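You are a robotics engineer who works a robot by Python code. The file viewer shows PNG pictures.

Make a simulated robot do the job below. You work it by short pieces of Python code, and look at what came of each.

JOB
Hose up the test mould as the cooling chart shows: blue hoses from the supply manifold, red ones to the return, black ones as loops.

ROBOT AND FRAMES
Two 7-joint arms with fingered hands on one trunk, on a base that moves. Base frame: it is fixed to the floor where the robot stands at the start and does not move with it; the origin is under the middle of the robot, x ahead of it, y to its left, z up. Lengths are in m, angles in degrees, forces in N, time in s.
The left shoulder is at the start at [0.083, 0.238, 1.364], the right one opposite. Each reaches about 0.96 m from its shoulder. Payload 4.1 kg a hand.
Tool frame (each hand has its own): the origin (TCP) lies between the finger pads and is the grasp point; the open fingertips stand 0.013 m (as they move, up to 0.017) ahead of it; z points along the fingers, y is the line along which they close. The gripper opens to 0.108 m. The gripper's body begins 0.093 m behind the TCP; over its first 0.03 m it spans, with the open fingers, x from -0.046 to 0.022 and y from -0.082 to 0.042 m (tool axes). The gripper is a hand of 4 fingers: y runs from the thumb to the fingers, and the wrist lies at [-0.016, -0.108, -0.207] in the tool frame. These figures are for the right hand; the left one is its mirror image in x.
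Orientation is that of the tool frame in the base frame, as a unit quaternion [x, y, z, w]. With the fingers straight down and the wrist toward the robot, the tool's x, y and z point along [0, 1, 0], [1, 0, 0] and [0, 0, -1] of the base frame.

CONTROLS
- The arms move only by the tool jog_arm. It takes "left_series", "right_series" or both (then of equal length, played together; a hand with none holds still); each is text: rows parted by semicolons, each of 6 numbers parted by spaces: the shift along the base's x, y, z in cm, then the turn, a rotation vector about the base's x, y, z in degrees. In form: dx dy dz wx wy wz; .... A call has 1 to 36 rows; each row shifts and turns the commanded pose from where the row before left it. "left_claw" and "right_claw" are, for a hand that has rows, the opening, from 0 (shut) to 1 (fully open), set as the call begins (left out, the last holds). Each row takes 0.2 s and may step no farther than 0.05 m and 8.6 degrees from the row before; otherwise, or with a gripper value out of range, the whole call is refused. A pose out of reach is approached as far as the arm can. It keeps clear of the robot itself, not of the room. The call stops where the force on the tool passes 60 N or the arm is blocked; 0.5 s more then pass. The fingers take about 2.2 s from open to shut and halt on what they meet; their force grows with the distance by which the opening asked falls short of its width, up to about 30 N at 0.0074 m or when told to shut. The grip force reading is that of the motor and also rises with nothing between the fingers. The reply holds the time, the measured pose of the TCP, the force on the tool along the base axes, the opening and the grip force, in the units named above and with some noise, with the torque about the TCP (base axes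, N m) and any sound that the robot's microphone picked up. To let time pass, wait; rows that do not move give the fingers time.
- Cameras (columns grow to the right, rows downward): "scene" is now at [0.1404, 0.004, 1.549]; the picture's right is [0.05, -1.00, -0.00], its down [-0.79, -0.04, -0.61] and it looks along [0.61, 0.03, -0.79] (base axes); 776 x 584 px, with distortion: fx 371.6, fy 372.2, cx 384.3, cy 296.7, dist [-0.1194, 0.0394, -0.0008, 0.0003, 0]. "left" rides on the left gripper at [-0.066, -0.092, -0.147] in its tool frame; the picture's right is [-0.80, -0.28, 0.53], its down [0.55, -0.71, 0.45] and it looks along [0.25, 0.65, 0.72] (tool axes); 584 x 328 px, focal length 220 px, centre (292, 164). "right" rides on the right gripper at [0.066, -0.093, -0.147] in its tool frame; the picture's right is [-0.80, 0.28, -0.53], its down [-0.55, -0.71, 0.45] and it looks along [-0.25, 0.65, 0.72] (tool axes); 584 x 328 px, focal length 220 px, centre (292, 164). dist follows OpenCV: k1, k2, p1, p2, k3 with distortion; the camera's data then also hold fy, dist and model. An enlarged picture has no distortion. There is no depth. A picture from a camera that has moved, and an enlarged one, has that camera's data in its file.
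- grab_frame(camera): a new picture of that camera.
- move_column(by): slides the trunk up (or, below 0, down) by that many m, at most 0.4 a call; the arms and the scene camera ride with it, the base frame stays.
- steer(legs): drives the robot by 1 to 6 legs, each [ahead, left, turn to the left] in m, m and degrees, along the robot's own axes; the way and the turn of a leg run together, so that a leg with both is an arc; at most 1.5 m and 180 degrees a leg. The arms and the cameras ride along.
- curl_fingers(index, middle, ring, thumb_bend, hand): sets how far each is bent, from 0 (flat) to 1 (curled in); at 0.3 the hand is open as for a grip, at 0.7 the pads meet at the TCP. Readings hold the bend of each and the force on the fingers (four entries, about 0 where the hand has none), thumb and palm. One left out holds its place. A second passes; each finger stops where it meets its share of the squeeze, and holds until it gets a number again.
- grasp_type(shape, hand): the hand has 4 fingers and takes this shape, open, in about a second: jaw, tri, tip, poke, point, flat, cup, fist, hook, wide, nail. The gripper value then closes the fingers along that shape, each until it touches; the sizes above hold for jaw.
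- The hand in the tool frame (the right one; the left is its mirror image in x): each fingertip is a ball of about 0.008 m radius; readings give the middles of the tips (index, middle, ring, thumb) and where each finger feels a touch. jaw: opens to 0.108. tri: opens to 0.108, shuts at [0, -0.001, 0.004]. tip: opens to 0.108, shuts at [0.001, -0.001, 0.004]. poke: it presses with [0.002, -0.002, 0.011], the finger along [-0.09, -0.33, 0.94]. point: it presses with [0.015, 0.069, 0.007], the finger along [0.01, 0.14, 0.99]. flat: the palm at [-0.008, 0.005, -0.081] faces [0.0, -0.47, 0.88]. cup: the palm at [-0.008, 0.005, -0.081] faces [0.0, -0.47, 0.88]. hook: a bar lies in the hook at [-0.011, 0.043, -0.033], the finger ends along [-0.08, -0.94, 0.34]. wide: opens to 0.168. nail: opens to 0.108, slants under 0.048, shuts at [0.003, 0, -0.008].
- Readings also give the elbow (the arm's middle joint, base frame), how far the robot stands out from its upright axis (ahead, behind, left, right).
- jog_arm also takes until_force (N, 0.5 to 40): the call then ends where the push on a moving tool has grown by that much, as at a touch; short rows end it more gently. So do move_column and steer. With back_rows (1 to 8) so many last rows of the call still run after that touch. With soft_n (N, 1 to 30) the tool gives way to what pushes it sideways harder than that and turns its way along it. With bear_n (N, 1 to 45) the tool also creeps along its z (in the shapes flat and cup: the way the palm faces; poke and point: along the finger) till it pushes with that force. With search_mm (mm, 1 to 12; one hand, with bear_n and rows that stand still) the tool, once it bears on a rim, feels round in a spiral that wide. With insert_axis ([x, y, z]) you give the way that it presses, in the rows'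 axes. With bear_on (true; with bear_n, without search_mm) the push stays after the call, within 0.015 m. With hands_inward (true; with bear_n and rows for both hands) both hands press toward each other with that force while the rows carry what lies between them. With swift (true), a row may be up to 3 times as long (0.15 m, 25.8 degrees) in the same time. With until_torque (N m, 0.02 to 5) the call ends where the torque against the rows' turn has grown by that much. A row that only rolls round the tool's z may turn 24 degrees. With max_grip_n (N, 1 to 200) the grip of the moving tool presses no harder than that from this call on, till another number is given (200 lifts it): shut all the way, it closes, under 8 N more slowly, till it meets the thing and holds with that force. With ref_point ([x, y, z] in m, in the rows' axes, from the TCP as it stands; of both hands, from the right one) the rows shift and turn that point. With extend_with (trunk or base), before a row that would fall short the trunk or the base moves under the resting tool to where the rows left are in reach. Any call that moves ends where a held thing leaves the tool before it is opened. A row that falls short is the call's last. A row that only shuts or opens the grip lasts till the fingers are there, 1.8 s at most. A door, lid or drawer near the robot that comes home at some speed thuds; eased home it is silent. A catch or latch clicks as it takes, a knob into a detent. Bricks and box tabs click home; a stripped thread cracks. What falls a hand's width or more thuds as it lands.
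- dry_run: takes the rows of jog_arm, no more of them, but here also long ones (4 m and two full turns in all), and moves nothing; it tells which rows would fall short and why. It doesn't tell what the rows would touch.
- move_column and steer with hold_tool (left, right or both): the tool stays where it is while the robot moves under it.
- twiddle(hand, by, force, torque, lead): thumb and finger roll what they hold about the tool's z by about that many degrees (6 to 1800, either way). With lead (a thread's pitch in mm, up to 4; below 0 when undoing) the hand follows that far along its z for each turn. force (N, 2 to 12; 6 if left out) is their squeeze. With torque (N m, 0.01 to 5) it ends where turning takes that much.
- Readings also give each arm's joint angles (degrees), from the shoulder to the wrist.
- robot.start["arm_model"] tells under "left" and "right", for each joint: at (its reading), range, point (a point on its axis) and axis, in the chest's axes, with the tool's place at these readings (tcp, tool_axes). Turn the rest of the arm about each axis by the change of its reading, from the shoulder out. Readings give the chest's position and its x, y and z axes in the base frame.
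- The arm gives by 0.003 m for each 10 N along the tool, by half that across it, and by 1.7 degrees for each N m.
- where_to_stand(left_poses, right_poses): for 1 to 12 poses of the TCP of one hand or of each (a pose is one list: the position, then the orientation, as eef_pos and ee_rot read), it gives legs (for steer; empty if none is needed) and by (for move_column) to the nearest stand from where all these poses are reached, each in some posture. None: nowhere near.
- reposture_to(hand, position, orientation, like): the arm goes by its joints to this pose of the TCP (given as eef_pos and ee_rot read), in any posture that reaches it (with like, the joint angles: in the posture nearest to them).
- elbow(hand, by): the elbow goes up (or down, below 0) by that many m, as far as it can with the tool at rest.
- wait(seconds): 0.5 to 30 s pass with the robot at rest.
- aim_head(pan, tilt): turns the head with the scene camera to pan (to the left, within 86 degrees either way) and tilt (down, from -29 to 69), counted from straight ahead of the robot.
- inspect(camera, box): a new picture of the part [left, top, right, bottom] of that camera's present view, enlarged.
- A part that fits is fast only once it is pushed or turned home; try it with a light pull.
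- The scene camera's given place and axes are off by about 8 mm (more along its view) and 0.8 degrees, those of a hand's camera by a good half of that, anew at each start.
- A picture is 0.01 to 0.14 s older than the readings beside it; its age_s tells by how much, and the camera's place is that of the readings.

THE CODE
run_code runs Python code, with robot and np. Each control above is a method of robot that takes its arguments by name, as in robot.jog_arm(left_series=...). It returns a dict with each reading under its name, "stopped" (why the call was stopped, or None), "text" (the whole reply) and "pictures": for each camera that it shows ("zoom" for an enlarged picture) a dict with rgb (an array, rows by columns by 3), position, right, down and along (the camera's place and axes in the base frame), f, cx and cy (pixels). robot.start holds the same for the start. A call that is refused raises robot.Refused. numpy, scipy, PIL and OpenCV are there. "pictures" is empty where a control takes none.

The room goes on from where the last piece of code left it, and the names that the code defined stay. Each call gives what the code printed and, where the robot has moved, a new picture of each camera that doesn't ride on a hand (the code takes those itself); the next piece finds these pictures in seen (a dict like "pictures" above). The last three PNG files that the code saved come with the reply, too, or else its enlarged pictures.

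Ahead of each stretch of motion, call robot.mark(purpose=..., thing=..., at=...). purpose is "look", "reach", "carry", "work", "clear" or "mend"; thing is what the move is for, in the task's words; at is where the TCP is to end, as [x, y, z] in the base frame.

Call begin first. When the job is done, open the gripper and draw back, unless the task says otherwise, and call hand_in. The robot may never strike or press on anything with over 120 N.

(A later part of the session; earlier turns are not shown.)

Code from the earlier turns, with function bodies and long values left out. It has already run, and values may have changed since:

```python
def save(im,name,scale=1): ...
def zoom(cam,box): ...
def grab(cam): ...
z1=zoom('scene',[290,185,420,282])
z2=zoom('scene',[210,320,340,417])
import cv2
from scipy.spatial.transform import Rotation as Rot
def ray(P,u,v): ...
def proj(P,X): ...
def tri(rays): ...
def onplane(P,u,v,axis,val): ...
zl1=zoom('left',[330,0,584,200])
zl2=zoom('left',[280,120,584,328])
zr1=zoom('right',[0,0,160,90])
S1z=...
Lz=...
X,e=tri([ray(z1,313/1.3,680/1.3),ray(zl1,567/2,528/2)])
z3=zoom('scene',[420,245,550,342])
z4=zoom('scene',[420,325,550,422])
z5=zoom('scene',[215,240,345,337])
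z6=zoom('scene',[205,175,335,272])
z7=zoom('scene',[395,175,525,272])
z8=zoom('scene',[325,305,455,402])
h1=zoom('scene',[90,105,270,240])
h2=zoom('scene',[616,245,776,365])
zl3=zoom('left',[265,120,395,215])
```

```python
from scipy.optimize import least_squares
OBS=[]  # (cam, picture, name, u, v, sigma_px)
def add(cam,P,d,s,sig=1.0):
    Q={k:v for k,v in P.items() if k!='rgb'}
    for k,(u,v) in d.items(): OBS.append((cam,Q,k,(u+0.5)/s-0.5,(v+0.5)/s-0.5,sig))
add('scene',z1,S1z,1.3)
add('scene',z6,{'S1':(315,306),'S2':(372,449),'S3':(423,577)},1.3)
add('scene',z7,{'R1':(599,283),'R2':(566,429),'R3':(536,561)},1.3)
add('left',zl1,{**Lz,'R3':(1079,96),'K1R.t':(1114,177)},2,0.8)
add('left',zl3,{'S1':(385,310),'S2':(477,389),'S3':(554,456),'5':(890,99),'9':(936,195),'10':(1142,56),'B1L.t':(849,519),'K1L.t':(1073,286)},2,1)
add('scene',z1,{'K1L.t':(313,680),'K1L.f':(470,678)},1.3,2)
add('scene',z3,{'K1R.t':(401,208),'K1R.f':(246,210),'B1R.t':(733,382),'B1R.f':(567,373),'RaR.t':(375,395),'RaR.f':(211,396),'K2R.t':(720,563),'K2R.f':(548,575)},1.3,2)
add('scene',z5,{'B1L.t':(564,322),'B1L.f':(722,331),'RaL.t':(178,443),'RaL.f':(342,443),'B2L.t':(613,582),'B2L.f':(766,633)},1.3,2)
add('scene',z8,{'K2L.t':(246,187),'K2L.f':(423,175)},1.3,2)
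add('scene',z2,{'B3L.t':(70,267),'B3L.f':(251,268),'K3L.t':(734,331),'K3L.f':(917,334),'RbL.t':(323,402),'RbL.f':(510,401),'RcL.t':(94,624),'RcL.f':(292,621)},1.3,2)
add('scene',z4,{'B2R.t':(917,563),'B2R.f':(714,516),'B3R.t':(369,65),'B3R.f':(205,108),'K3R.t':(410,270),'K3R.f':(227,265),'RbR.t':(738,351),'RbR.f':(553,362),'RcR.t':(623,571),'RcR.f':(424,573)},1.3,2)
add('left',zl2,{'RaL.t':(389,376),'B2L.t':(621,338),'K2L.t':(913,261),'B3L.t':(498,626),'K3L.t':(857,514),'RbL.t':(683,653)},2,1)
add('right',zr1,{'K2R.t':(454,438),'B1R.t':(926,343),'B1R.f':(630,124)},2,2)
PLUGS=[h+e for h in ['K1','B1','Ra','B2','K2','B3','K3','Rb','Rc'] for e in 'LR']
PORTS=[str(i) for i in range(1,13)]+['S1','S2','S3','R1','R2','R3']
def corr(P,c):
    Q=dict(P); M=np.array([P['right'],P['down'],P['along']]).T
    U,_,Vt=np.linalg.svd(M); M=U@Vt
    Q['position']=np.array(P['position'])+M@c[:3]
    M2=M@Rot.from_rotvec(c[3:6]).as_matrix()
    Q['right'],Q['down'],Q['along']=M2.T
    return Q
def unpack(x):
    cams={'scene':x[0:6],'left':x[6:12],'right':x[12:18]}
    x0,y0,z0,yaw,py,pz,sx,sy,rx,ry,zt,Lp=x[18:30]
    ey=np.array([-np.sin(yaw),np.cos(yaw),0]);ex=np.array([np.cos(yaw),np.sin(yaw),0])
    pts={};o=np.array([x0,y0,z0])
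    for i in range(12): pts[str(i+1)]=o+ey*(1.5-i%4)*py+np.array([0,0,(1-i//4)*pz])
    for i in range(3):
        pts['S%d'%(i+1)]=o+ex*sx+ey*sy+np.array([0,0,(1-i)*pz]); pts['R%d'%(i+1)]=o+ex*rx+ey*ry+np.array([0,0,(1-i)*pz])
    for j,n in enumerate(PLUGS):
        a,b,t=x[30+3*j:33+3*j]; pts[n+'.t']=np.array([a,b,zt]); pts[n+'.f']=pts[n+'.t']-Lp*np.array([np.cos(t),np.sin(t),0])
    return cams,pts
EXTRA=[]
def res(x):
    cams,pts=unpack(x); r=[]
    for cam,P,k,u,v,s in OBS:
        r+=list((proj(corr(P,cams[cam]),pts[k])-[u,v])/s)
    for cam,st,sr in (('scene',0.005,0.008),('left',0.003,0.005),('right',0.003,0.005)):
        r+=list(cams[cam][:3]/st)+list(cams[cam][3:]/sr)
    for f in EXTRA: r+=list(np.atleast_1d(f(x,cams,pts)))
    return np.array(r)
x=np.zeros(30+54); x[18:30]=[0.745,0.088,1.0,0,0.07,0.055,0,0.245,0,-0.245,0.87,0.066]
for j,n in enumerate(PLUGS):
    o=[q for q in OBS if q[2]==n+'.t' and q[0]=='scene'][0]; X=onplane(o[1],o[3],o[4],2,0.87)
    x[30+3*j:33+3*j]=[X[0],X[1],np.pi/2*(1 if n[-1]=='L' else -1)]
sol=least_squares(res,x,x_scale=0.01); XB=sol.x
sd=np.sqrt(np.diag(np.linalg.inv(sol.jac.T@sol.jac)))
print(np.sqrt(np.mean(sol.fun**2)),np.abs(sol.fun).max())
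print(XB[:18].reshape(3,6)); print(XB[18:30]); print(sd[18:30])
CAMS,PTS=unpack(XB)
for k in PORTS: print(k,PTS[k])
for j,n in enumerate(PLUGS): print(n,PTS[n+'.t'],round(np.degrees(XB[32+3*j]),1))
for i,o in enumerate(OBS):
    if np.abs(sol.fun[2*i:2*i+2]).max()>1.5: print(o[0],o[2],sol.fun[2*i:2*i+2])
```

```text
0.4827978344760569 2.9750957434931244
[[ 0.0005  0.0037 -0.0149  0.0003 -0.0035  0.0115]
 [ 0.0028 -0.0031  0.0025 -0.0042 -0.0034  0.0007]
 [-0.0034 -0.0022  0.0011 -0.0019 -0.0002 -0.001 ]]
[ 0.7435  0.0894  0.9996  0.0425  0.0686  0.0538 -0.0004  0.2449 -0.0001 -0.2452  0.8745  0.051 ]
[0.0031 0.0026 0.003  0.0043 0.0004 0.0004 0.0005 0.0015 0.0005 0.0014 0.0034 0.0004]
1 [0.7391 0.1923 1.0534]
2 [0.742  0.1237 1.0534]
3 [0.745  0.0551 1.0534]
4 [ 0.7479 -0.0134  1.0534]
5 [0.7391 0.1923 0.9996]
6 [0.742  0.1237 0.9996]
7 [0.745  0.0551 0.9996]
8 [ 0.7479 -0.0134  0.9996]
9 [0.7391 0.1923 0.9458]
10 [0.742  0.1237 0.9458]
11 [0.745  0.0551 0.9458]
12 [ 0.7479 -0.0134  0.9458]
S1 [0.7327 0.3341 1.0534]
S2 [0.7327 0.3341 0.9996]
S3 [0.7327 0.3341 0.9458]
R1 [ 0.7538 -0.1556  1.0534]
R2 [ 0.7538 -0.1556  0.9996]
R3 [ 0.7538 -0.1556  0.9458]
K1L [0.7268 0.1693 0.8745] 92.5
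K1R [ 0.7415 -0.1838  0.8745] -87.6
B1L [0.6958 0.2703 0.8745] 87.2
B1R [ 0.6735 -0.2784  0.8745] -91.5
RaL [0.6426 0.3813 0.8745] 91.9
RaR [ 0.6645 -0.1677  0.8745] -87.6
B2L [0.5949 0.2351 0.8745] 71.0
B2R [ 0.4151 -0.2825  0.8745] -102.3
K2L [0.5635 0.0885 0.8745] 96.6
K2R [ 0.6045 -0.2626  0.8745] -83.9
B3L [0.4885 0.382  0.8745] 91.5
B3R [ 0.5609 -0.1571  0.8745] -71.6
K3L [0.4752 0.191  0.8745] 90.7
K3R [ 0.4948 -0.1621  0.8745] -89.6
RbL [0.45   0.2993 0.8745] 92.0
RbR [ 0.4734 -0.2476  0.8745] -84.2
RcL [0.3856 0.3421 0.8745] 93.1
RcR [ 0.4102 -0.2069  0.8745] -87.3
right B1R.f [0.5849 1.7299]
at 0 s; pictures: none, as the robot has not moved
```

```python
def res(x):
    cams,pts=unpack(x); r=[]
    for cam,P,k,u,v,s in OBS:
        r+=list((proj(corr(P,cams[cam]),pts[k])-[u,v])/s)
    for cam,st,sr in (('scene',np.array([0.006,0.006,0.015]),0.008),('left',np.array([0.003,0.003,0.008]),0.005),('right',np.array([0.003,0.003,0.008]),0.005)):
        r+=list(cams[cam][:3]/st)+list(cams[cam][3:]/sr)
    for f in EXTRA: r+=list(np.atleast_1d(f(x,cams,pts)))
    return np.array(r)
def fit(show=True):
    global XB,CAMS,PTS,sol
    sol=least_squares(res,XB,x_scale=0.01,loss='soft_l1',f_scale=2); XB=sol.x
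    sd=np.sqrt(np.diag(np.linalg.inv(sol.jac.T@sol.jac)))
    CAMS,PTS=unpack(XB)
    print('rms',np.sqrt(np.mean(sol.fun**2)),'cost',sol.cost)
    if show:
        print(XB[:18].reshape(3,6)); print(XB[18:30]); print(sd[18:30])
        for i,o in enumerate(OBS):
            if np.abs(sol.fun[2*i:2*i+2]).max()>2: print(i,o[0],o[2],sol.fun[2*i:2*i+2])
fit()
EXTRA=[lambda x,c,p:(x[22]-0.07)/0.0001]
fit()
EXTRA=[]
fit(False)
C=lambda P,cam='scene':corr(P,CAMS[cam])
zt=XB[28]
def mouldframe(X):
    yaw=XB[21]; d=X-XB[18:21]
    return np.array([d[0]*np.cos(yaw)+d[1]*np.sin(yaw),-d[0]*np.sin(yaw)+d[1]*np.cos(yaw),d[2]])
for nm,P,uv in [('foot',z1,(178,639)),('foot',z1,(328,638)),('Splate',z5,(289,236)),('Splate',z5,(523,233)),('Rplate',z3,(190,182)),('Rplate',z3,(425,180))]:
    print(nm,mouldframe(onplane(C(P),uv[0]/1.3,uv[1]/1.3,2,zt-0.007)))
for nm,a,b in [('Stop',(z6,359,157),(zl3,358,153)),('Sbot',(z6,556,701),(zl3,673,467)),('sideplate bot',(z6,730,700),(zl3,826,376)),('face top',(z1,262,63),(zl1,480,280)),('face top',(z1,520,60),(zl1,606,184)),('face top',(z1,777,57),(zl1,745,77)),('face bot',(z1,350,597),(zl3,1052,199))]:
    X,e=tri([ray(C(a[0]),a[1]/1.3,a[2]/1.3),ray(C(b[0],'left'),b[1]/2,b[2]/2)]);print(nm,X,mouldframe(X),np.round(e,4))
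for n in PLUGS[:4]: print(n,mouldframe(PTS[n+'.t']))
```

```text
rms 0.40356611335861714 cost 14.69759147242912
[[ 0.0013  0.0044 -0.025  -0.     -0.0037  0.0112]
 [-0.0005 -0.0024 -0.0021 -0.0045 -0.0038  0.0004]
 [-0.0019  0.0001  0.0042 -0.0022  0.0002 -0.0011]]
[ 0.7445  0.0896  0.9997  0.0431  0.0695  0.0545 -0.0004  0.248  -0.0001 -0.2484  0.8729  0.0516]
[0.0055 0.003  0.0056 0.0047 0.0006 0.0005 0.0005 0.002  0.0006 0.002  0.0063 0.0005]
rms 0.40795448158490727 cost 15.073577362832296
[[ 0.0015  0.0048 -0.0265  0.0001 -0.0041  0.0108]
 [-0.0018 -0.0021 -0.0009 -0.0047 -0.0043  0.    ]
 [-0.0012  0.0011  0.0079 -0.0028  0.0009 -0.0014]]
[ 0.7476  0.0903  0.9969  0.0435  0.07    0.0549 -0.0004  0.2497 -0.0001 -0.2501  0.8693  0.052 ]
[0.0043 0.0029 0.0048 0.0047 0.0001 0.0002 0.0005 0.0005 0.0006 0.0006 0.0048 0.0003]
rms 0.40356611303797196 cost 14.697591472437757
foot [ 0.0112  0.1294 -0.1338]
foot [ 0.0111  0.0794 -0.1338]
Splate [ 0.004   0.2875 -0.1338]
Splate [ 0.0045  0.2084 -0.1338]
Rplate [ 0.0052 -0.2096 -0.1338]
Rplate [ 0.0052 -0.2884 -0.1338]
Stop [0.7466 0.3149 1.0966] [0.0117 0.225  0.0969] [0.0001 0.0001]
Sbot [0.7486 0.3159 0.8707] [ 0.0138  0.226  -0.129 ] [0.0002 0.0002]
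sideplate bot [0.7426 0.2525 0.8799] [ 0.0051  0.1629 -0.1198] [0.0002 0.0002]
face top [0.7506 0.1586 1.0962] [0.0091 0.0687 0.0964] [0.0003 0.0003]
face top [0.7547 0.0896 1.0954] [ 0.0102 -0.0004  0.0957] [0.0004 0.0004]
face top [0.7574 0.0206 1.096 ] [ 0.0099 -0.0694  0.0963] [0.0001 0.0001]
face bot [0.7515 0.1595 0.8869] [ 0.01    0.0696 -0.1128] [0. 0.]
K1L [-0.0134  0.0815 -0.1268]
K1R [-0.0138 -0.2764 -0.1268]
B1L [-0.0405  0.1851 -0.1268]
B1R [-0.0872 -0.3692 -0.1268]
at 0 s; pictures: none, as the robot has not moved
```

```python
EXTRA=[lambda x,c,p:[(x[22]-0.07)/0.0001,(x[23]-0.055)/0.0001,x[24]/0.0003,x[26]/0.0003,(x[25]-0.25)/0.0003,(x[27]+0.25)/0.0003]]
fit()
from scipy.spatial.transform import Slerp
from scipy.interpolate import CubicSpline, PchipInterpolator
ST=dict(robot.start)
def upd(r):
    ST.update({k:v for k,v in r.items() if k!='pictures'}); return r
def pose(h): return np.array(ST[h+'_eef_pos'],float),Rot.from_quat(ST[h+'_ee_rot'])
def unit(v): v=np.asarray(v,float); return v/np.linalg.norm(v)
def grip_R(h,a,u,th=45):
    # a: nipple direction, u: way the fingers come from (unit, made normal to a); ring side forward
    a=unit(a);u=np.asarray(u,float);u=unit(u-a*(u@a));t=np.radians(th)
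    z=u*np.cos(t)+a*np.sin(t); x=(a*np.cos(t)-u*np.sin(t))*(1 if h=='left' else -1)
    return Rot.from_matrix(np.array([x,np.cross(z,x),z]).T)
def path(p0,R0,wps,n=None,vmax=0.035,wmax=6.5,ease=True):
    P=[np.asarray(p0,float)]+[np.asarray(w[0],float) for w in wps]; Rs=[R0]+[w[1] for w in wps]
    seg=[max(np.linalg.norm(P[i+1]-P[i])/(wps[i][2] if len(wps[i])>2 else vmax),np.degrees((Rs[i+1]*Rs[i].inv()).magnitude())/wmax,0.3) for i in range(len(wps))]
    s=np.r_[0,np.cumsum(seg)]
    N=n or int(np.ceil(s[-1]*1.12+1))
    v=np.ones(N)
    if ease and N>=4: v[0]=0.5;v[-1]=0.4;v[-2]=0.8
    t=np.cumsum(v)/v.sum()*s[-1]; t=np.minimum(t,s[-1])
    f=PchipInterpolator(s,np.array(P)) if len(P)>2 else (lambda tt:P[0]+np.outer(tt/s[-1],P[1]-P[0]))
    return f(t),Slerp(s,Rot.concatenate(Rs))(t)
def rows(p0,R0,Ps,Rs):
    out=[];p=np.array(p0);R=R0
    for i in range(len(Ps)):
        d=(Ps[i]-p)*100; w=np.degrees((Rs[i]*R.inv()).as_rotvec())
        out.append(np.r_[d,w]); p=Ps[i];R=Rs[i]
    return np.array(out)
def txt(A): return '; '.join(' '.join('%.4f'%v for v in r) for r in A)
def plan(left=None,right=None,n=None,**kw):
    W={'left':left,'right':right}; W={h:w for h,w in W.items() if w}
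    N=n or max(len(path(*pose(h),w,**kw)[0]) for h,w in W.items())
    while True:
        out={h:rows(*pose(h),*path(*pose(h),w,n=N,**kw)) for h,w in W.items()}
        if all(np.linalg.norm(A[:,:3],axis=1).max()<4.9 and np.linalg.norm(A[:,3:],axis=1).max()<8.5 for A in out.values()): return out
        N+=1
def show(r,hs=('left','right')):
    print('t',r['time'],'stopped:',r['stopped'])
    for h in hs:
        print(' ',h,np.array(r[h+'_eef_pos']),'F',r[h+'_force'],'T',r[h+'_wrist_torque'],'w',r[h+'_gripper_width'],'g',r[h+'_grasp_force'],'ff',r[h+'_finger forces'],'q',r[h+'_joint angles'])
    known=set(robot.start.keys())
    for l in r['text'].split('\n'):
        if l.split(':')[0] not in known and l.strip(): print('  >',l)
def dry(left=None,right=None,**kw):
    o=plan(left,right,**kw); r=robot.dry_run(**{h+'_series':txt(A) for h,A in o.items()}); print(len(next(iter(o.values()))),'rows:',r['text']); return r
def go(left=None,right=None,lc=None,rc=None,n=None,vmax=0.035,wmax=6.5,hold=0,quiet=False,**kw):
    o=plan(left,right,n=n,vmax=vmax,wmax=wmax)
    if hold: o={h:np.vstack([A,np.zeros((hold,6))]) for h,A in o.items()}
    N=len(next(iter(o.values())))
    for i in range(0,N,36):
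        a={h+'_series':txt(A[i:i+36]) for h,A in o.items()}
        if lc is not None: a['left_claw']=lc
        if rc is not None: a['right_claw']=rc
        r=upd(robot.jog_arm(**a,**kw))
        if r['stopped']: break
    if not quiet:
        show(r,o.keys())
        for h,w in (('left',left),('right',right)):
            if w: print('  err',h,(pose(h)[0]-w[-1][0])*1000,round(np.degrees((pose(h)[1]*w[-1][1].inv()).magnitude()),2))
    return r
def EX(): return np.array([np.cos(XB[21]),np.sin(XB[21]),0])
def EY(): return np.array([-np.sin(XB[21]),np.cos(XB[21]),0])
EZ=np.array([0,0,1.])
def MF(x,y,z): return XB[18:21]+EX()*x+EY()*y+EZ*z
def plug(n):
    a=unit(PTS[n+'.t']-PTS[n+'.f']); return PTS[n+'.t'],a
# own kinematics
AM=robot.start['arm_model']
def fk(h,q,full=False):
    m=AM[h];T=np.eye(4);J=[]
    for i in range(7):
        ax=unit(m['axis'][i]);pt=np.array(m['point'][i])
        J.append((T[:3,:3]@pt+T[:3,3],T[:3,:3]@ax))
        R=Rot.from_rotvec(ax*np.radians(q[i]-m['at'][i])).as_matrix();A=np.eye(4);A[:3,:3]=R;A[:3,3]=pt-R@pt;T=T@A
    c=np.array(ST['chest position']);p=T[:3,:3]@m['tcp']+T[:3,3]+c;R=Rot.from_matrix(T[:3,:3]@np.array(m['tool_axes']).T)
    return (p,R,[(a+c,b) for a,b in J]) if full else (p,R)
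def ik(h,p,R,q0):
    rg=np.array(AM[h]['range']);q0=np.clip(q0,rg[:,0]+1,rg[:,1]-1)
    def f(q):
        a,b=fk(h,q);return np.r_[(a-p)*1000,np.degrees((b*R.inv()).as_rotvec())*3,(q-q0)*0.01]
    s=least_squares(f,q0,bounds=(rg[:,0],rg[:,1]));return s.x,np.linalg.norm(s.fun[:6])
for h,pl,po in (('left',['K1L','RaL','B3L','K2L','RcL'],['S3','S1','10','12','3']),('right',['K1R','B1R','B3R','K3R','RcR','B2R'],['9','2','11','R3','R1'])):
    q=np.array(ST[h+'_joint angles'])
    for n in pl:
        t,a=plug(n);qq,e=ik(h,t-a*0.028,grip_R(h,a,-EZ),q);print(h,n,qq.round(),round(e,1))
    for n in po:
        qq,e=ik(h,PTS[n]-EX()*0.015,grip_R(h,EX(),-EZ),q);print(h,n,qq.round(),round(e,1))
```

```text
rms 0.41138115548254073 cost 15.743352959579138
[[ 0.0017  0.004  -0.0267 -0.0012 -0.0045  0.0108]
 [-0.0019 -0.0021 -0.0009 -0.0052 -0.0044  0.0005]
 [-0.0014  0.0013  0.008  -0.0028  0.0008 -0.0016]]
[ 0.7475  0.0904  0.9966  0.0437  0.07    0.055  -0.0001  0.2499 -0.0001 -0.2501  0.8689  0.052 ]
[0.0043 0.0029 0.0047 0.0044 0.0001 0.0001 0.0003 0.0002 0.0003 0.0003 0.0047 0.0003]
left K1L [ 55.  10. -82.  50.  11. -83.  60.] 0.0
left RaL [ 36.  40. -69.  85.  -3. -84.  55.] 0.0
left B3L [ 21.  49. -71. 110. -14. -97.  60.] 0.0
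left K2L [  48.    9.  -86.   77.    9. -112.   73.] 0.0
left RcL [  15.   46.  -79.  120.  -21. -111.   65.] 0.0
left S3 [ 23.  44. -21.  89.  76. -45. -92.] 0.0
left S1 [ 26.  51. -18.  99.  75. -52. -79.] 0.0
left 10 [ 44.  44. -69.  92.  32. -22. -26.] 0.0
left 12 [ 49.  27. -70.  83.  22. -29. -17.] 0.0
left 3 [ 50.  40. -60. 101.  36. -40. -26.] 0.0
right K1R [ 41.   0. -40.  44. -29. -72.  37.] 0.0
right B1R [ 26.   8. -33.  68. -34. -78.  29.] 0.0
right B3R [  9.   5. -44.  92. -44. -77.  17.] 0.0
right K3R [  8.   3. -48.  91. -48. -95.  30.] 0.0
right RcR [ -7.   9. -49. 105. -54. -91.  26.] 0.0
right B2R [ -5.  10. -39. 104. -51. -96.  30.] 0.0
right 9 [ 42. -10. -36.  62.  19. -41. -59.] 0.0
right 2 [ 42.  -1. -33.  85.  25. -60. -57.] 0.0
right 11 [ 34.   4. -32.  80.  30. -49. -68.] 0.0
right R3 [ 27.  17. -14.  88.  51. -60. -90.] 0.0
right R1 [ 31.  21. -12.  99.  51. -70. -78.] 0.0
at 0 s; pictures: none, as the robot has not moved
```

```python
S0=grab('scene')
save(S0['rgb'][230:584,420:776],'a.png',3)
for uv in [(485,510),(560,458),(620,415),(700,352),(775,298)]:
    o,d=ray(C(S0),*uv); print(uv,d,'az',np.degrees(np.arctan2(d[1],d[0])),'floor',onplane(C(S0),*uv,2,0))
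for h in ('right',):
    p,R,J=fk(h,ST[h+'_joint angles'],True)
    for a,b in J: print(a,proj(C(S0),a))
zz=zoom('scene',[450,410,680,584]); save(zz['rgb'],'b.png',1.3)
```

```text
(485, 510) [ 0.1194 -0.2217 -0.9678] az -61.6942737496743 floor [ 0.3144 -0.3577  0.    ]
(560, 458) [ 0.2224 -0.3932 -0.8922] az -60.51058208553966 floor [ 0.5118 -0.6895  0.    ]
(620, 415) [ 0.295  -0.5165 -0.8039] az -60.26938982193896 floor [ 0.6963 -1.0059  0.    ]
(700, 352) [ 0.3794 -0.6491 -0.6594] az -59.694296794235065 floor [ 1.0231 -1.542   0.    ]
(775, 298) [ 0.4271 -0.7329 -0.5295] az -59.76751322497521 floor [ 1.3856 -2.1685  0.    ]
[ 0.0696 -0.1648  1.3599] [895.7314 825.1833]
[ 0.0719 -0.2384  1.3601] [1441.8442 1053.8394]
[ 0.0846 -0.2914  1.259 ] [896.9751 687.6367]
[ 0.1432 -0.4244  1.0316] [728.2442 551.5238]
[ 0.2432 -0.4539  1.0674] [730.0233 459.953 ]
[ 0.4214 -0.5452  1.1879] [793.032  301.8416]
[ 0.4547 -0.5452  1.1442] [752.8577 301.49  ]
at 0 s; pictures: a.png, b.png
```

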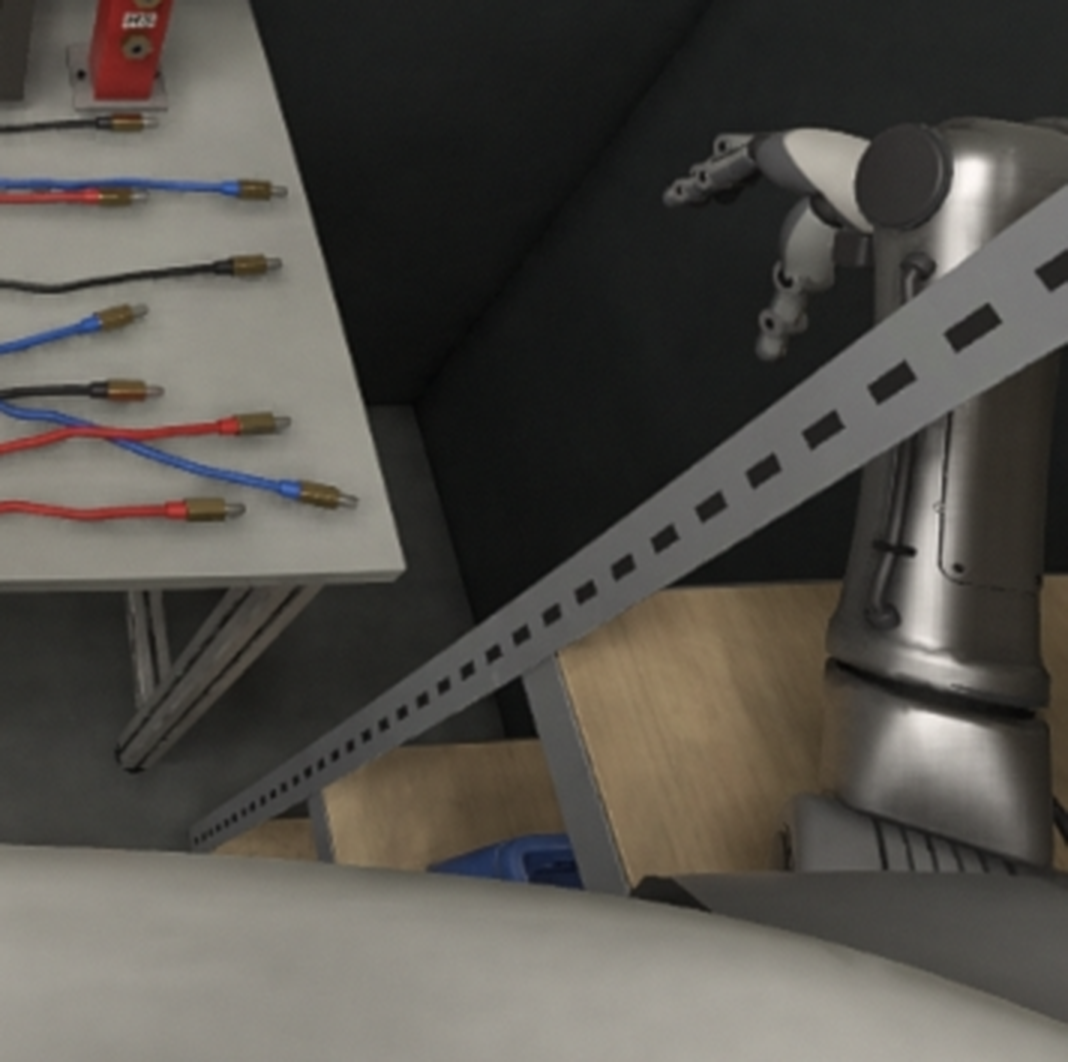

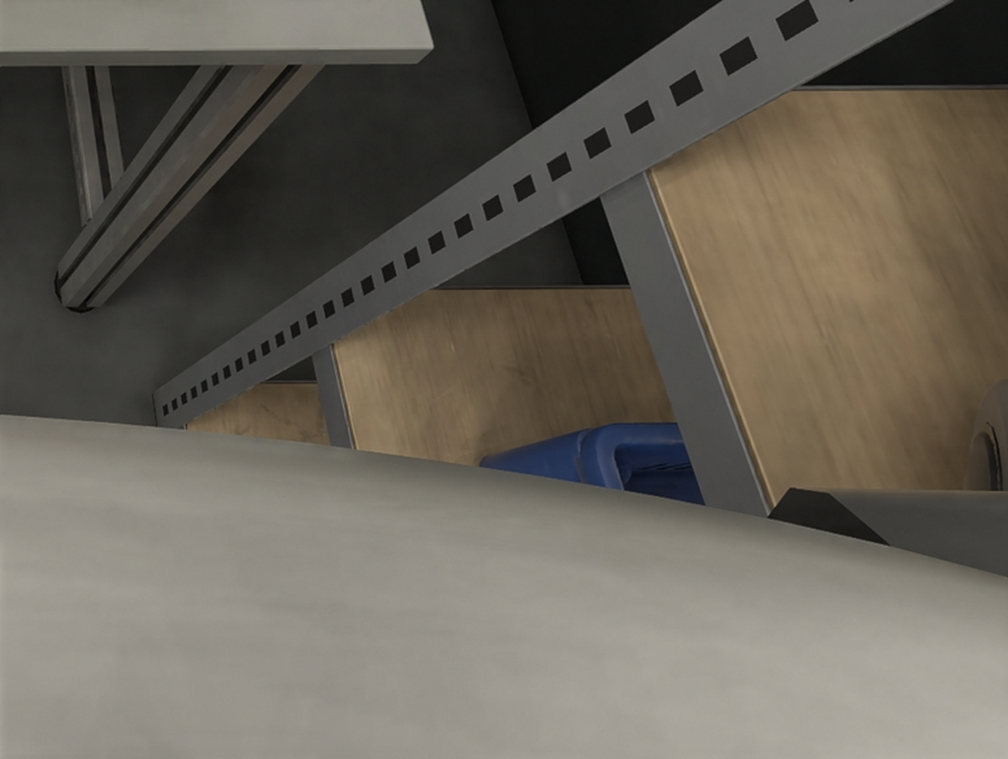

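```python
robot.mark(purpose='look',thing='shelf beside the right arm',at=list(pose('right')[0]))
r=upd(robot.aim_head(pan=-70,tilt=38)); show(r)
S1=grab('scene'); print({k:v for k,v in S1.items() if k!='rgb'})
save(S1['rgb'],'a.png',1.6)
```

```text
t 1.9 stopped: None
  left [0.5608 0.3097 1.2179] F [0.0, 0.6, 0.5] T [-0.03, 0.01, -0.01] w 0.1076 g 0.1 ff [0.0, 0.0, 0.0, 0.0, 0.0, 0.0] q [35.6, 62.8, -17.6, 136.3, 54.7, -99.2, 57.5]
  right [ 0.5344 -0.5293  0.9789] F [0.2, -0.4, 0.0] T [0.0, 0.0, -0.01] w 0.1077 g 0.1 ff [0.0, 0.1, 0.0, 0.0, 0.0, 0.0] q [6.3, 27.7, 21.6, 110.1, 33.0, -86.9, -6.8]
{'position': array([ 0.0889, -0.0938,  1.573 ]), 'right': array([-0.9396, -0.3424,  0.0028]), 'down': array([-0.213 ,  0.578 , -0.7877]), 'along': array([ 0.2681, -0.7407, -0.616 ]), 'f': 371.6, 'cx': 384.3, 'cy': 296.7, 'fy': 372.2, 'dist': array([-0.1194,  0.0394, -0.0008,  0.0003,  0.    ]), 'model': 'radial', 'age_s': 0.017}
at 2 s; pictures: scene, a.png
```

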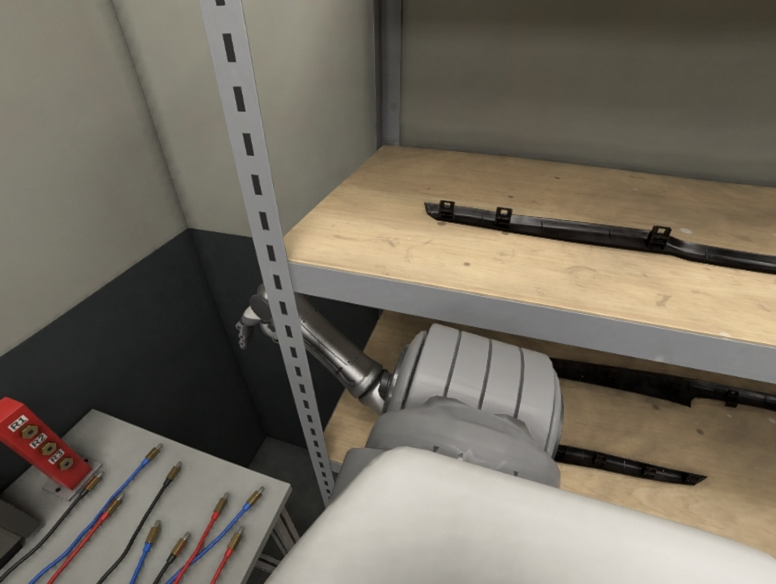

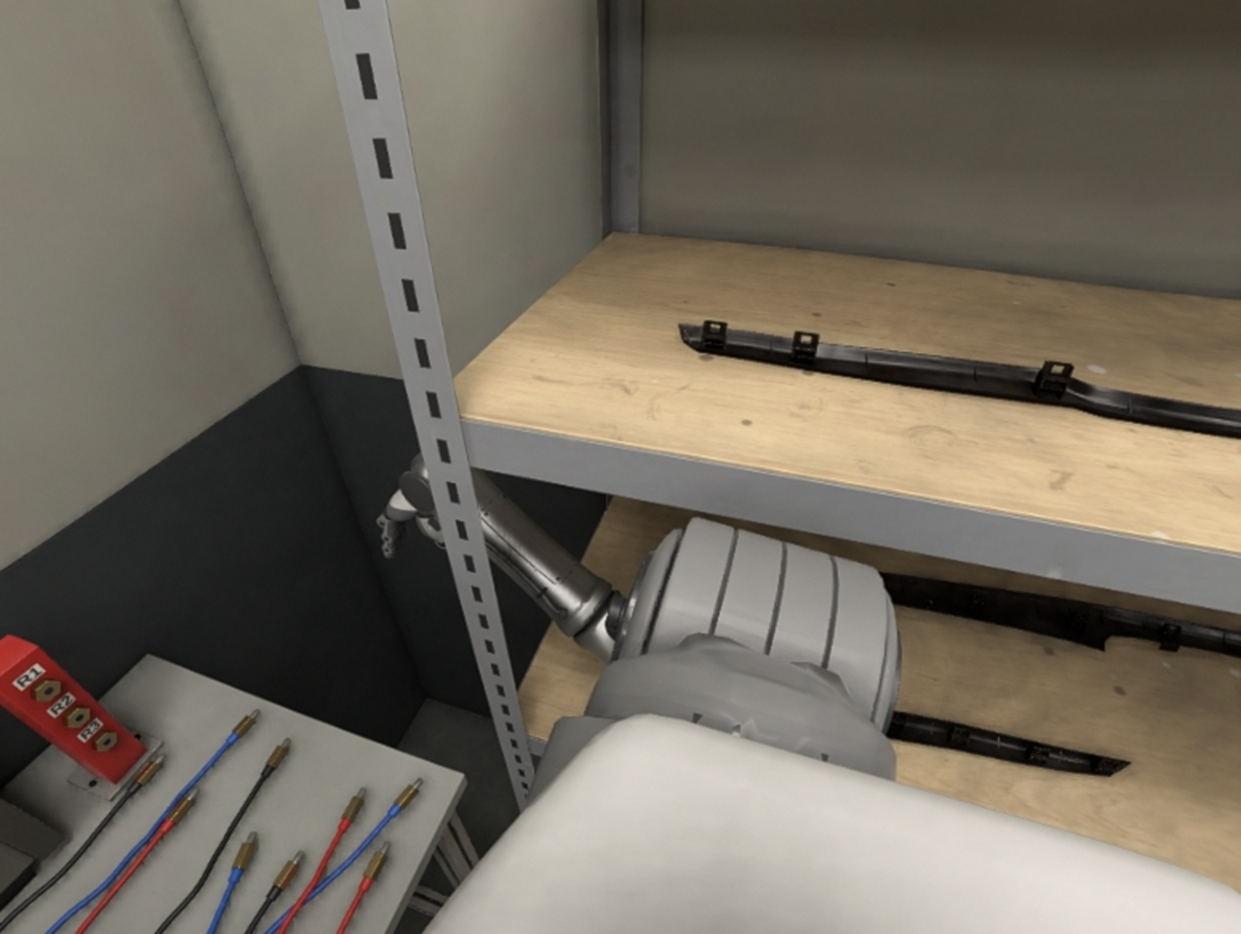

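```python
def az(P,u,v):
    o,d=ray(C(P),u,v); return o[:2],unit(d[:2])
def isect(a,b):
    t=np.linalg.solve(np.array([a[1],-b[1]]).T,b[0]-a[0]); return a[0]+a[1]*t[0]
print('check',[(k,proj(C(S1),PTS[k])*1.6) for k in ['R1','R2','R3','B1R.t','B2R.t','RcR.t']])
for nm,A,B in (('front edge',[(155,393),(450,190),(722,0)],[(320,0),(420,440),(505,755)]),('rear edge',[(187,428),(600,198),(952,0)],[(385,0),(460,418),(520,690)])):
    for a,b in zip(A,B): print(nm,isect(az(zz,a[0]/1.3,a[1]/1.3),az(S1,b[0]/1.6,b[1]/1.6)))
print('floor',onplane(C(zz),155/1.3,393/1.3,2,0))
for yv in (-0.355,-0.37):
  print(yv)
  for nm,P,uv,s in [('b3 top',zz,(648,170),1.3),('b3 top',zz,(770,517),1.3),('b3 low',zz,(600,198),1.3),('b2 top',zz,(331,345),1.3),('b1',zz,(187,425),1.3),('b4 top',S1,(460,418),1.6),('b4 top',S1,(1240,555),1.6),('b4 low',S1,(470,468),1.6),('b4 low',S1,(1240,612),1.6),('b3 top',S1,(532,738),1.6)]:
    print(nm,onplane(C(P),uv[0]/s,uv[1]/s,1,yv))
for nm,uv in [('b3 far corner',(612,497)),('obj',(885,575)),('obj',(1100,648)),('obj2',(893,715)),('obj2',(1128,765))]:
    print(nm,onplane(C(S1),uv[0]/1.6,uv[1]/1.6,2,0.87))
print('b4 far corner',onplane(C(S1),612/1.6,233/1.6,2,1.27))
print('wall/floor',onplane(C(S1),428/1.6,700/1.6,2,0), onplane(C(S0),558,365,2,0), onplane(C(S0),586,470,2,0))
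print('table corner',onplane(C(S0),554,421,2,0.862),onplane(C(S0),190,420,2,0.862))
im=S1['rgb'].copy()
p,R,J=fk('right',ST['right_joint angles'],True)
for a,b in J+[(p,0)]:
    uv=proj(C(S1),a); cv2.circle(im,(int(uv[0]),int(uv[1])),3,(255,0,0),-1)
save(im[230:584,150:776],'a.png',2)
```

```text
check [('R1', array([ 49.4921, 691.6194])), ('R2', array([ 80.1243, 718.3987])), ('R3', array([107.6031, 742.4802])), ('B1R.t', array([259.528 , 710.0463])), ('B2R.t', array([422.8815, 778.9173])), ('RcR.t', array([389.8229, 841.9342]))]
front edge [ 0.3204 -0.3397]
front edge [ 0.3255 -0.3448]
front edge [ 0.3309 -0.351 ]
rear edge [ 0.2768 -0.3304]
rear edge [ 0.2869 -0.344 ]
rear edge [ 0.2996 -0.3671]
floor [ 0.3273 -0.3514  0.    ]
-0.355
b3 top [ 0.2928 -0.355   0.9447]
b3 top [ 0.1719 -0.355   0.9508]
b3 low [ 0.2922 -0.355   0.9008]
b2 top [ 0.2919 -0.355   0.5154]
b1 [ 0.2906 -0.355   0.0971]
b4 top [ 0.2953 -0.355   1.3702]
b4 top [-0.1493 -0.355   1.3847]
b4 low [ 0.2951 -0.355   1.3275]
b4 low [-0.1699 -0.355   1.3483]
b3 top [ 0.2883 -0.355   0.9396]
-0.37
b3 top [ 0.3001 -0.37    0.9185]
b3 top [ 0.174  -0.37    0.9248]
b3 low [ 0.2994 -0.37    0.8727]
b2 top [ 0.299  -0.37    0.4711]
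b1 [ 0.2977 -0.37    0.0352]
b4 top [ 0.3068 -0.37    1.3587]
b4 top [-0.1614 -0.37    1.374 ]
b4 low [ 0.3066 -0.37    1.3137]
b4 low [-0.1831 -0.37    1.3357]
b3 top [ 0.2994 -0.37    0.9053]
b3 far corner [ 0.3774 -0.8647  0.87  ]
obj [-0.1121 -0.8253  0.87  ]
obj [-0.4305 -0.7735  0.87  ]
obj2 [-0.1262 -0.5671  0.87  ]
obj2 [-0.4171 -0.5845  0.87  ]
b4 far corner [ 0.4707 -1.1331  1.27  ]
wall/floor [ 0.936  -0.7639  0.    ] [ 0.9414 -0.7754  0.    ] [ 0.4638 -0.7883  0.    ]
table corner [ 0.3676 -0.3128  0.862 ] [0.3403 0.4047 0.862 ]
at 2 s; pictures: a.png
```

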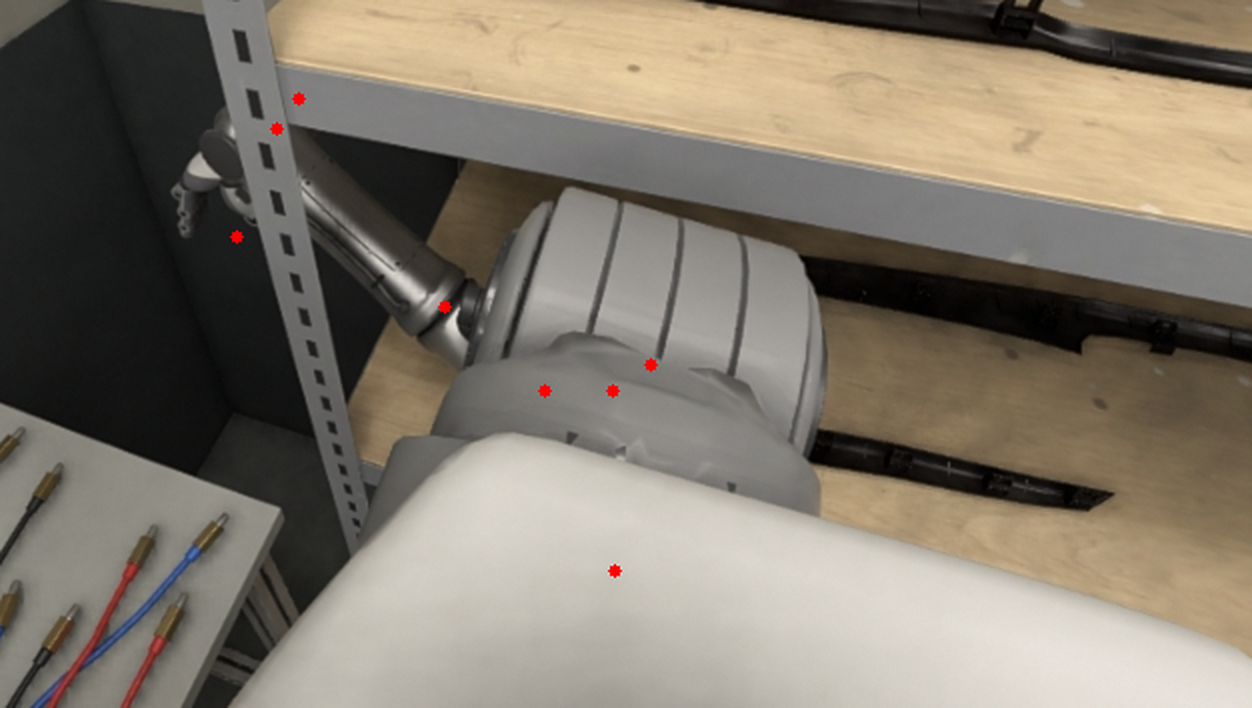

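```python
z9=zoom('scene',[0,390,180,525]); save(z9['rgb'],'a.png',1.3)
z10=zoom('scene',[120,449,300,584]); save(z10['rgb'],'b.png',1.3)
robot.mark(purpose='look',thing='floor on the left before driving',at=list(pose('left')[0]))
r=upd(robot.aim_head(pan=75,tilt=50))
```

```text
at 5 s; pictures: scene, a.png, b.png
```

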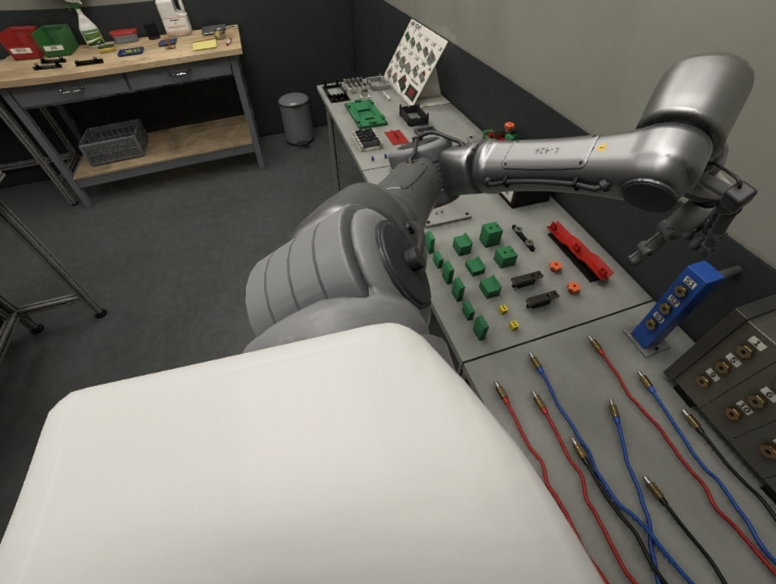

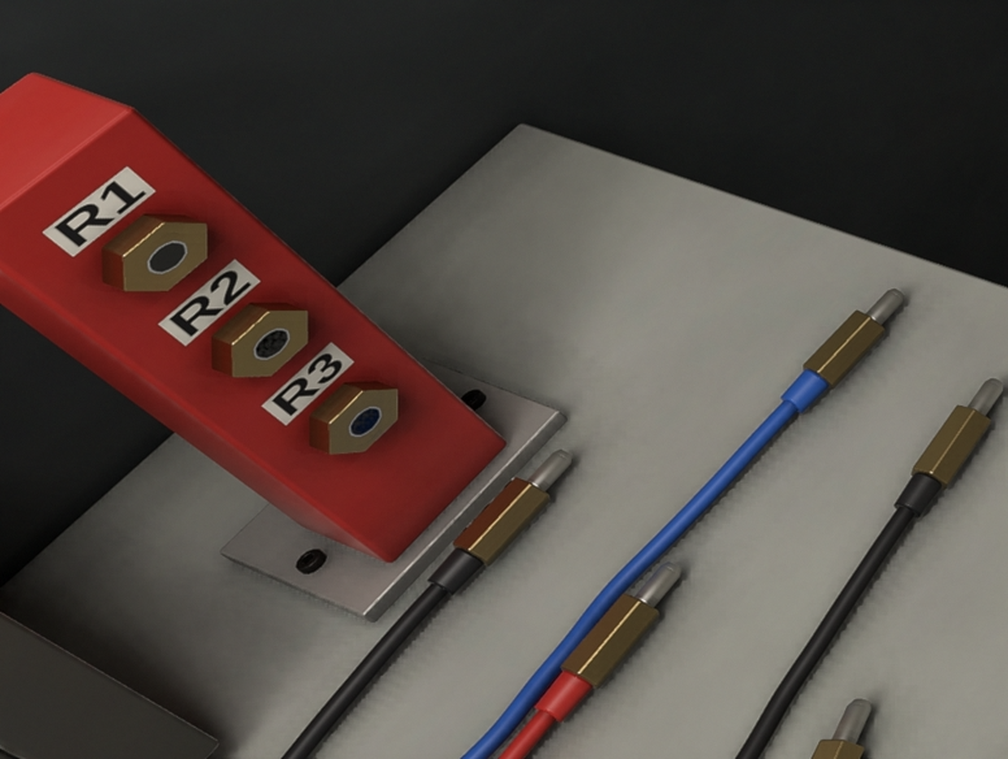

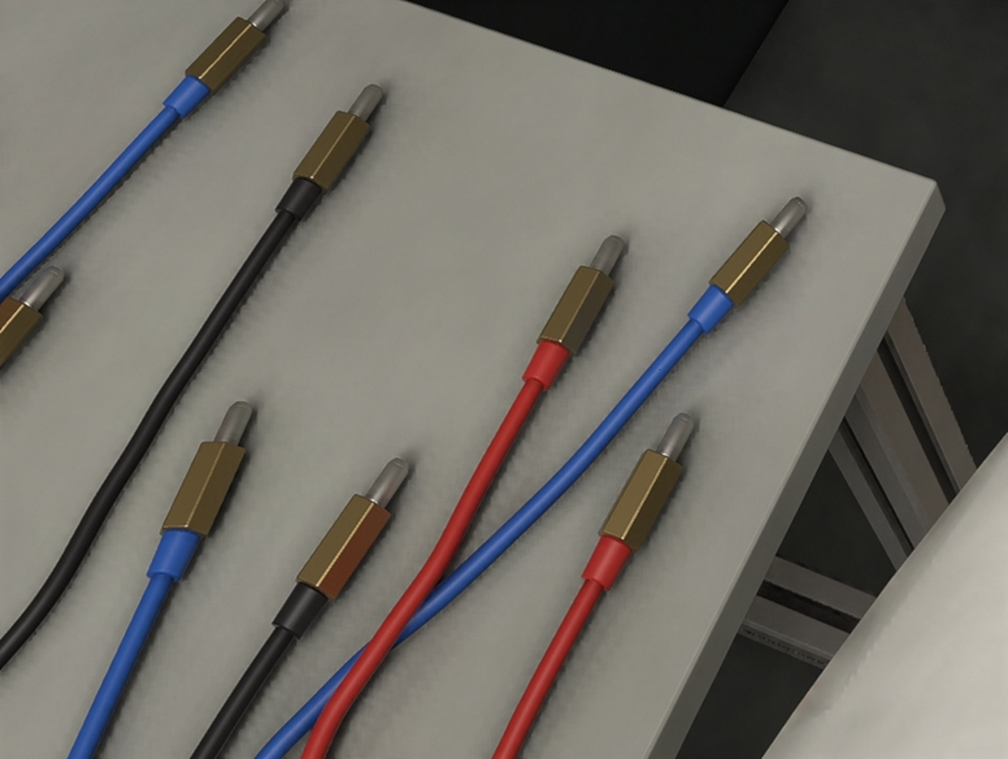

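```python
S2=seen['scene']
print(onplane(C(S2),100,315,2,0),onplane(C(S2),37,330,2,0))
add('scene',z9,{'R1':(168,257),'R2':(271,343),'R3':(366,422)},1.3)
add('scene',z9,{'K1R.t':(565,455),'B1R.t':(899,293),'RaR.t':(673,568)},1.3,2.5)
add('scene',z10,{'K2R.t':(376,88),'B3R.t':(242,406),'K3R.t':(401,462),'RbR.t':(617,240),'B2R.t':(800,201),'RcR.t':(686,418)},1.3,2.5)
z11=zoom('scene',[606,270,776,440]); save(z11['rgb'],'a.png',1.3)
z12=zoom('scene',[480,320,700,500]); save(z12['rgb'],'b.png',1.3)
```

```text
[-1.1936  1.651   0.    ] [-1.5465  1.6387  0.    ]
at 5 s; pictures: a.png, b.png
```

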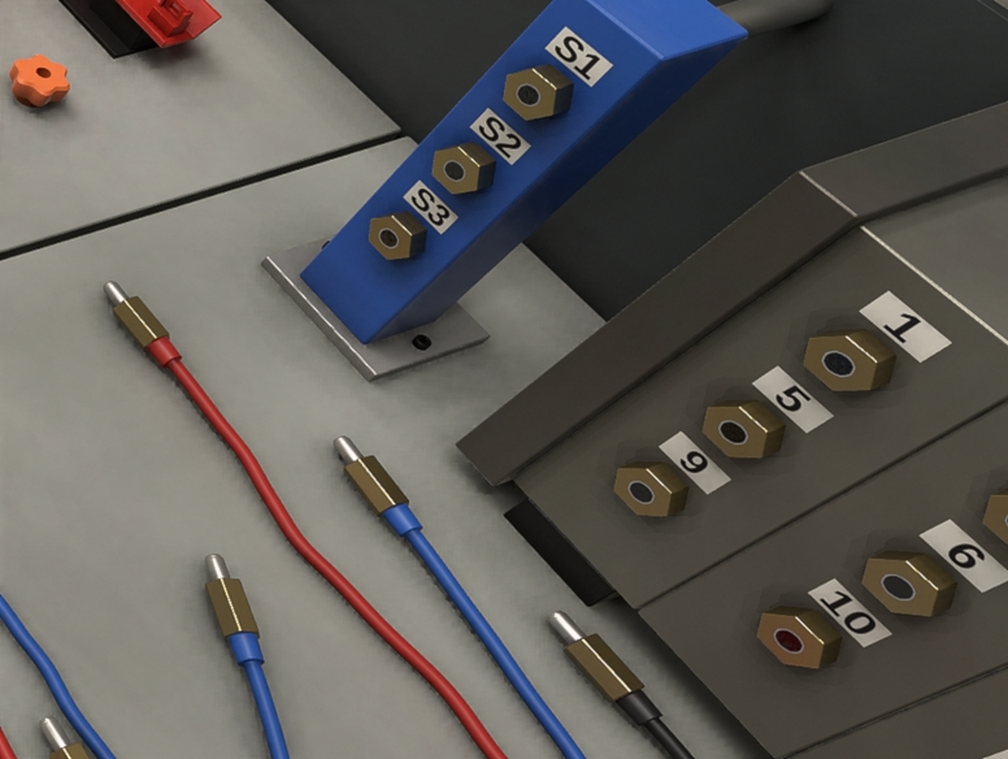

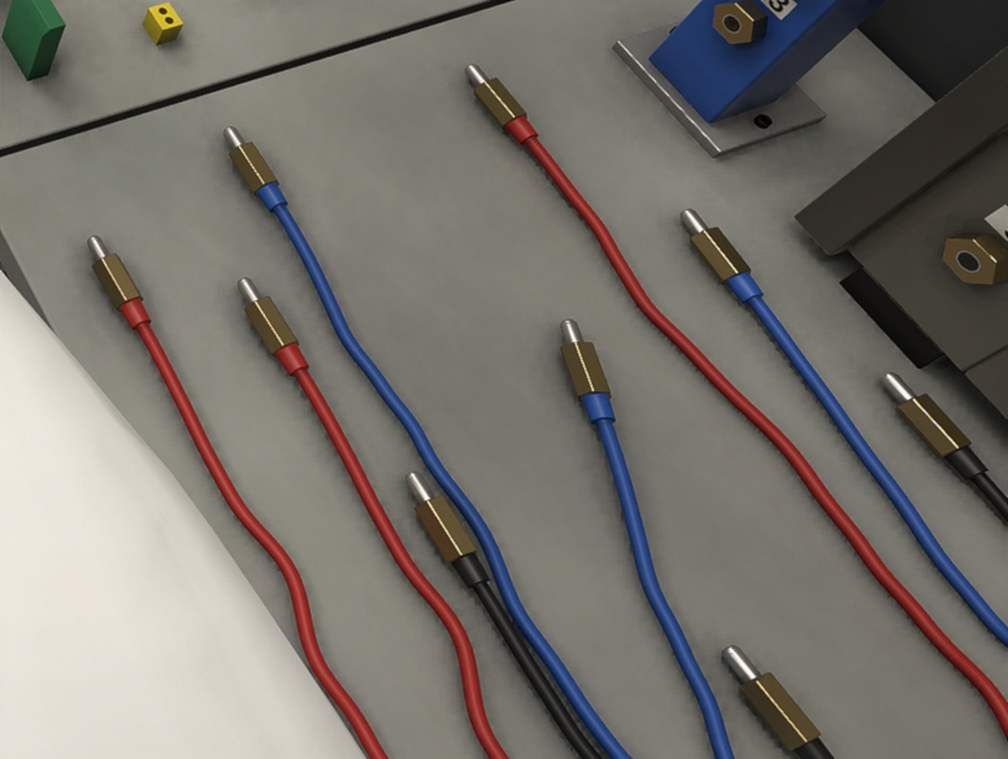

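```python
add('scene',z11,{'S1':(528,94),'S2':(454,171),'S3':(388,238),'1':(838,364),'5':(732,433),'9':(641,493),'6':(898,587),'10':(788,640)},1.3)
add('scene',z12,{'RaL.t':(471,69),'B1L.t':(688,213),'K1L.t':(891,377),'B2L.t':(568,323),'K2L.t':(730,650),'B3L.t':(230,131),'K3L.t':(413,477),'RbL.t':(245,282),'RcL.t':(94,240)},1.3,2.5)
fit()
for nm,A,B in (('front edge',[(155,393),(450,190),(722,0)],[(320,0),(420,440),(505,755)]),('rear edge',[(187,428),(600,198),(952,0)],[(385,0),(460,418),(520,690)])):
    for a,b in zip(A,B): print(nm,isect(az(zz,a[0]/1.3,a[1]/1.3),az(S1,b[0]/1.6,b[1]/1.6)))
F=onplane(C(zz),155/1.3,393/1.3,2,0);print('floor',F)
def onvert(P,u,v,p0,n):
    o,d=ray(C(P),u,v); return o+d*((p0-o)@n)/(d@n)
for nm,P,uv,s in [('b3 top',zz,(648,170),1.3),('b3 top',zz,(770,517),1.3),('b4 top',S1,(460,418),1.6),('b4 top',S1,(1240,555),1.6),('b4 low',S1,(470,468),1.6),('b4 low',S1,(1240,612),1.6),('b3 top',S1,(532,738),1.6)]:
    print(nm,onvert(P,uv[0]/s,uv[1]/s,F-EY()*0.003,EY()))
print(ST['stands out'],ST['right_elbow'])
```

```text
rms 0.4612523130223147 cost 25.82331500740463
[[ 0.0024  0.0066 -0.0246  0.0002 -0.0041  0.011 ]
 [-0.0001 -0.002   0.0006 -0.0061 -0.0033  0.0001]
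 [-0.002   0.002   0.0087 -0.0038  0.0006 -0.0022]]
[ 0.7474  0.0893  0.9944  0.0437  0.07    0.055  -0.0001  0.2499 -0.0001 -0.2502  0.8677  0.0517]
[0.0007 0.0016 0.0021 0.0021 0.0001 0.0001 0.0002 0.0002 0.0003 0.0002 0.0022 0.0002]
front edge [ 0.3248 -0.3459]
front edge [ 0.3275 -0.3485]
front edge [ 0.3326 -0.3549]
rear edge [ 0.2804 -0.3365]
rear edge [ 0.2881 -0.3472]
rear edge [ 0.3006 -0.3703]
floor [ 0.3283 -0.3518  0.    ]
b3 top [ 0.2931 -0.3563  0.941 ]
b3 top [ 0.1727 -0.3616  0.9377]
b4 top [ 0.295  -0.3562  1.367 ]
b4 top [-0.1669 -0.3764  1.3667]
b4 low [ 0.2948 -0.3562  1.3242]
b4 low [-0.1898 -0.3774  1.3268]
b3 top [ 0.2879 -0.3565  0.9363]
[0.642, 0.289, 0.634, 0.586] [0.1463, -0.4264, 1.0303]
at 5 s; pictures: none, as the robot has not moved
```

```python
p,R=pose('right')
robot.mark(purpose='clear',thing='right arm out of the shelf bay',at=[0.18,-0.53,1.015])
r=go(right=[(p+[-0.05,0,0.035],R)],vmax=0.02)
print(r['right_elbow'],r['stands out'],r['chest position'])
```

```text
t 6.5 stopped: None
  right [ 0.4826 -0.5309  1.0136] F [0.9, 0.4, 0.3] T [-0.02, 0.03, -0.01] w 0.1077 g 0.0 ff [0.0, 0.0, 0.0, 0.0, 0.1, 0.1] q [1.6, 28.8, 25.9, 120.3, 37.2, -93.2, -4.7]
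  > right joints allow a turn about the tool's z of: [240.0, -210.0]
  err right [-1.8 -1.7 -0.4] 0.0
[0.1097, -0.4372, 1.0351] [0.642, 0.289, 0.634, 0.585] [0.0034, 0.0007, 1.3594]
at 7 s; pictures: scene
```

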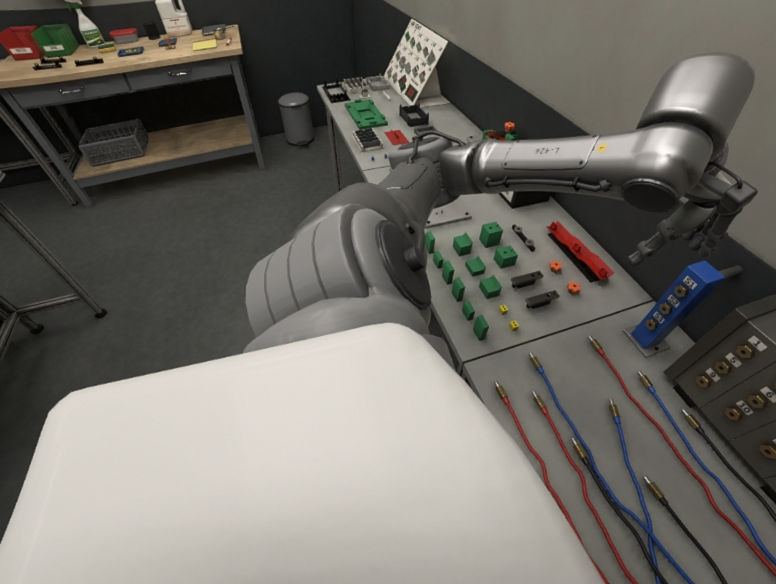

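```python
r=upd(robot.steer(legs=[[-0.32,0.02,0]])); show(r)
print(r['robot x, y, heading'],r['right_elbow'],r['chest position'])
robot.mark(purpose='look',thing='right hand and shelf post',at=list(pose('right')[0]))
r=upd(robot.aim_head(pan=-18,tilt=46))
```

```text
t 8.8 stopped: None
  left [0.2446 0.3289 1.216 ] F [-0.4, 0.6, 0.8] T [-0.02, 0.01, 0.01] w 0.1076 g 0.0 ff [0.1, 0.0, 0.0, 0.0, 0.1, 0.0] q [35.7, 62.7, -17.7, 136.0, 54.6, -99.1, 57.4]
  right [ 0.1654 -0.5092  1.0109] F [0.4, 0.0, 0.6] T [0.02, 0.01, -0.01] w 0.1077 g 0.0 ff [0.0, 0.0, 0.0, 0.0, 0.0, 0.0] q [1.7, 28.8, 25.8, 120.2, 37.1, -93.2, -4.6]
[-0.3173, 0.0188, -0.1] [-0.2092, -0.4143, 1.0281] [-0.3109, 0.0189, 1.3598]
at 11 s; pictures: scene
```

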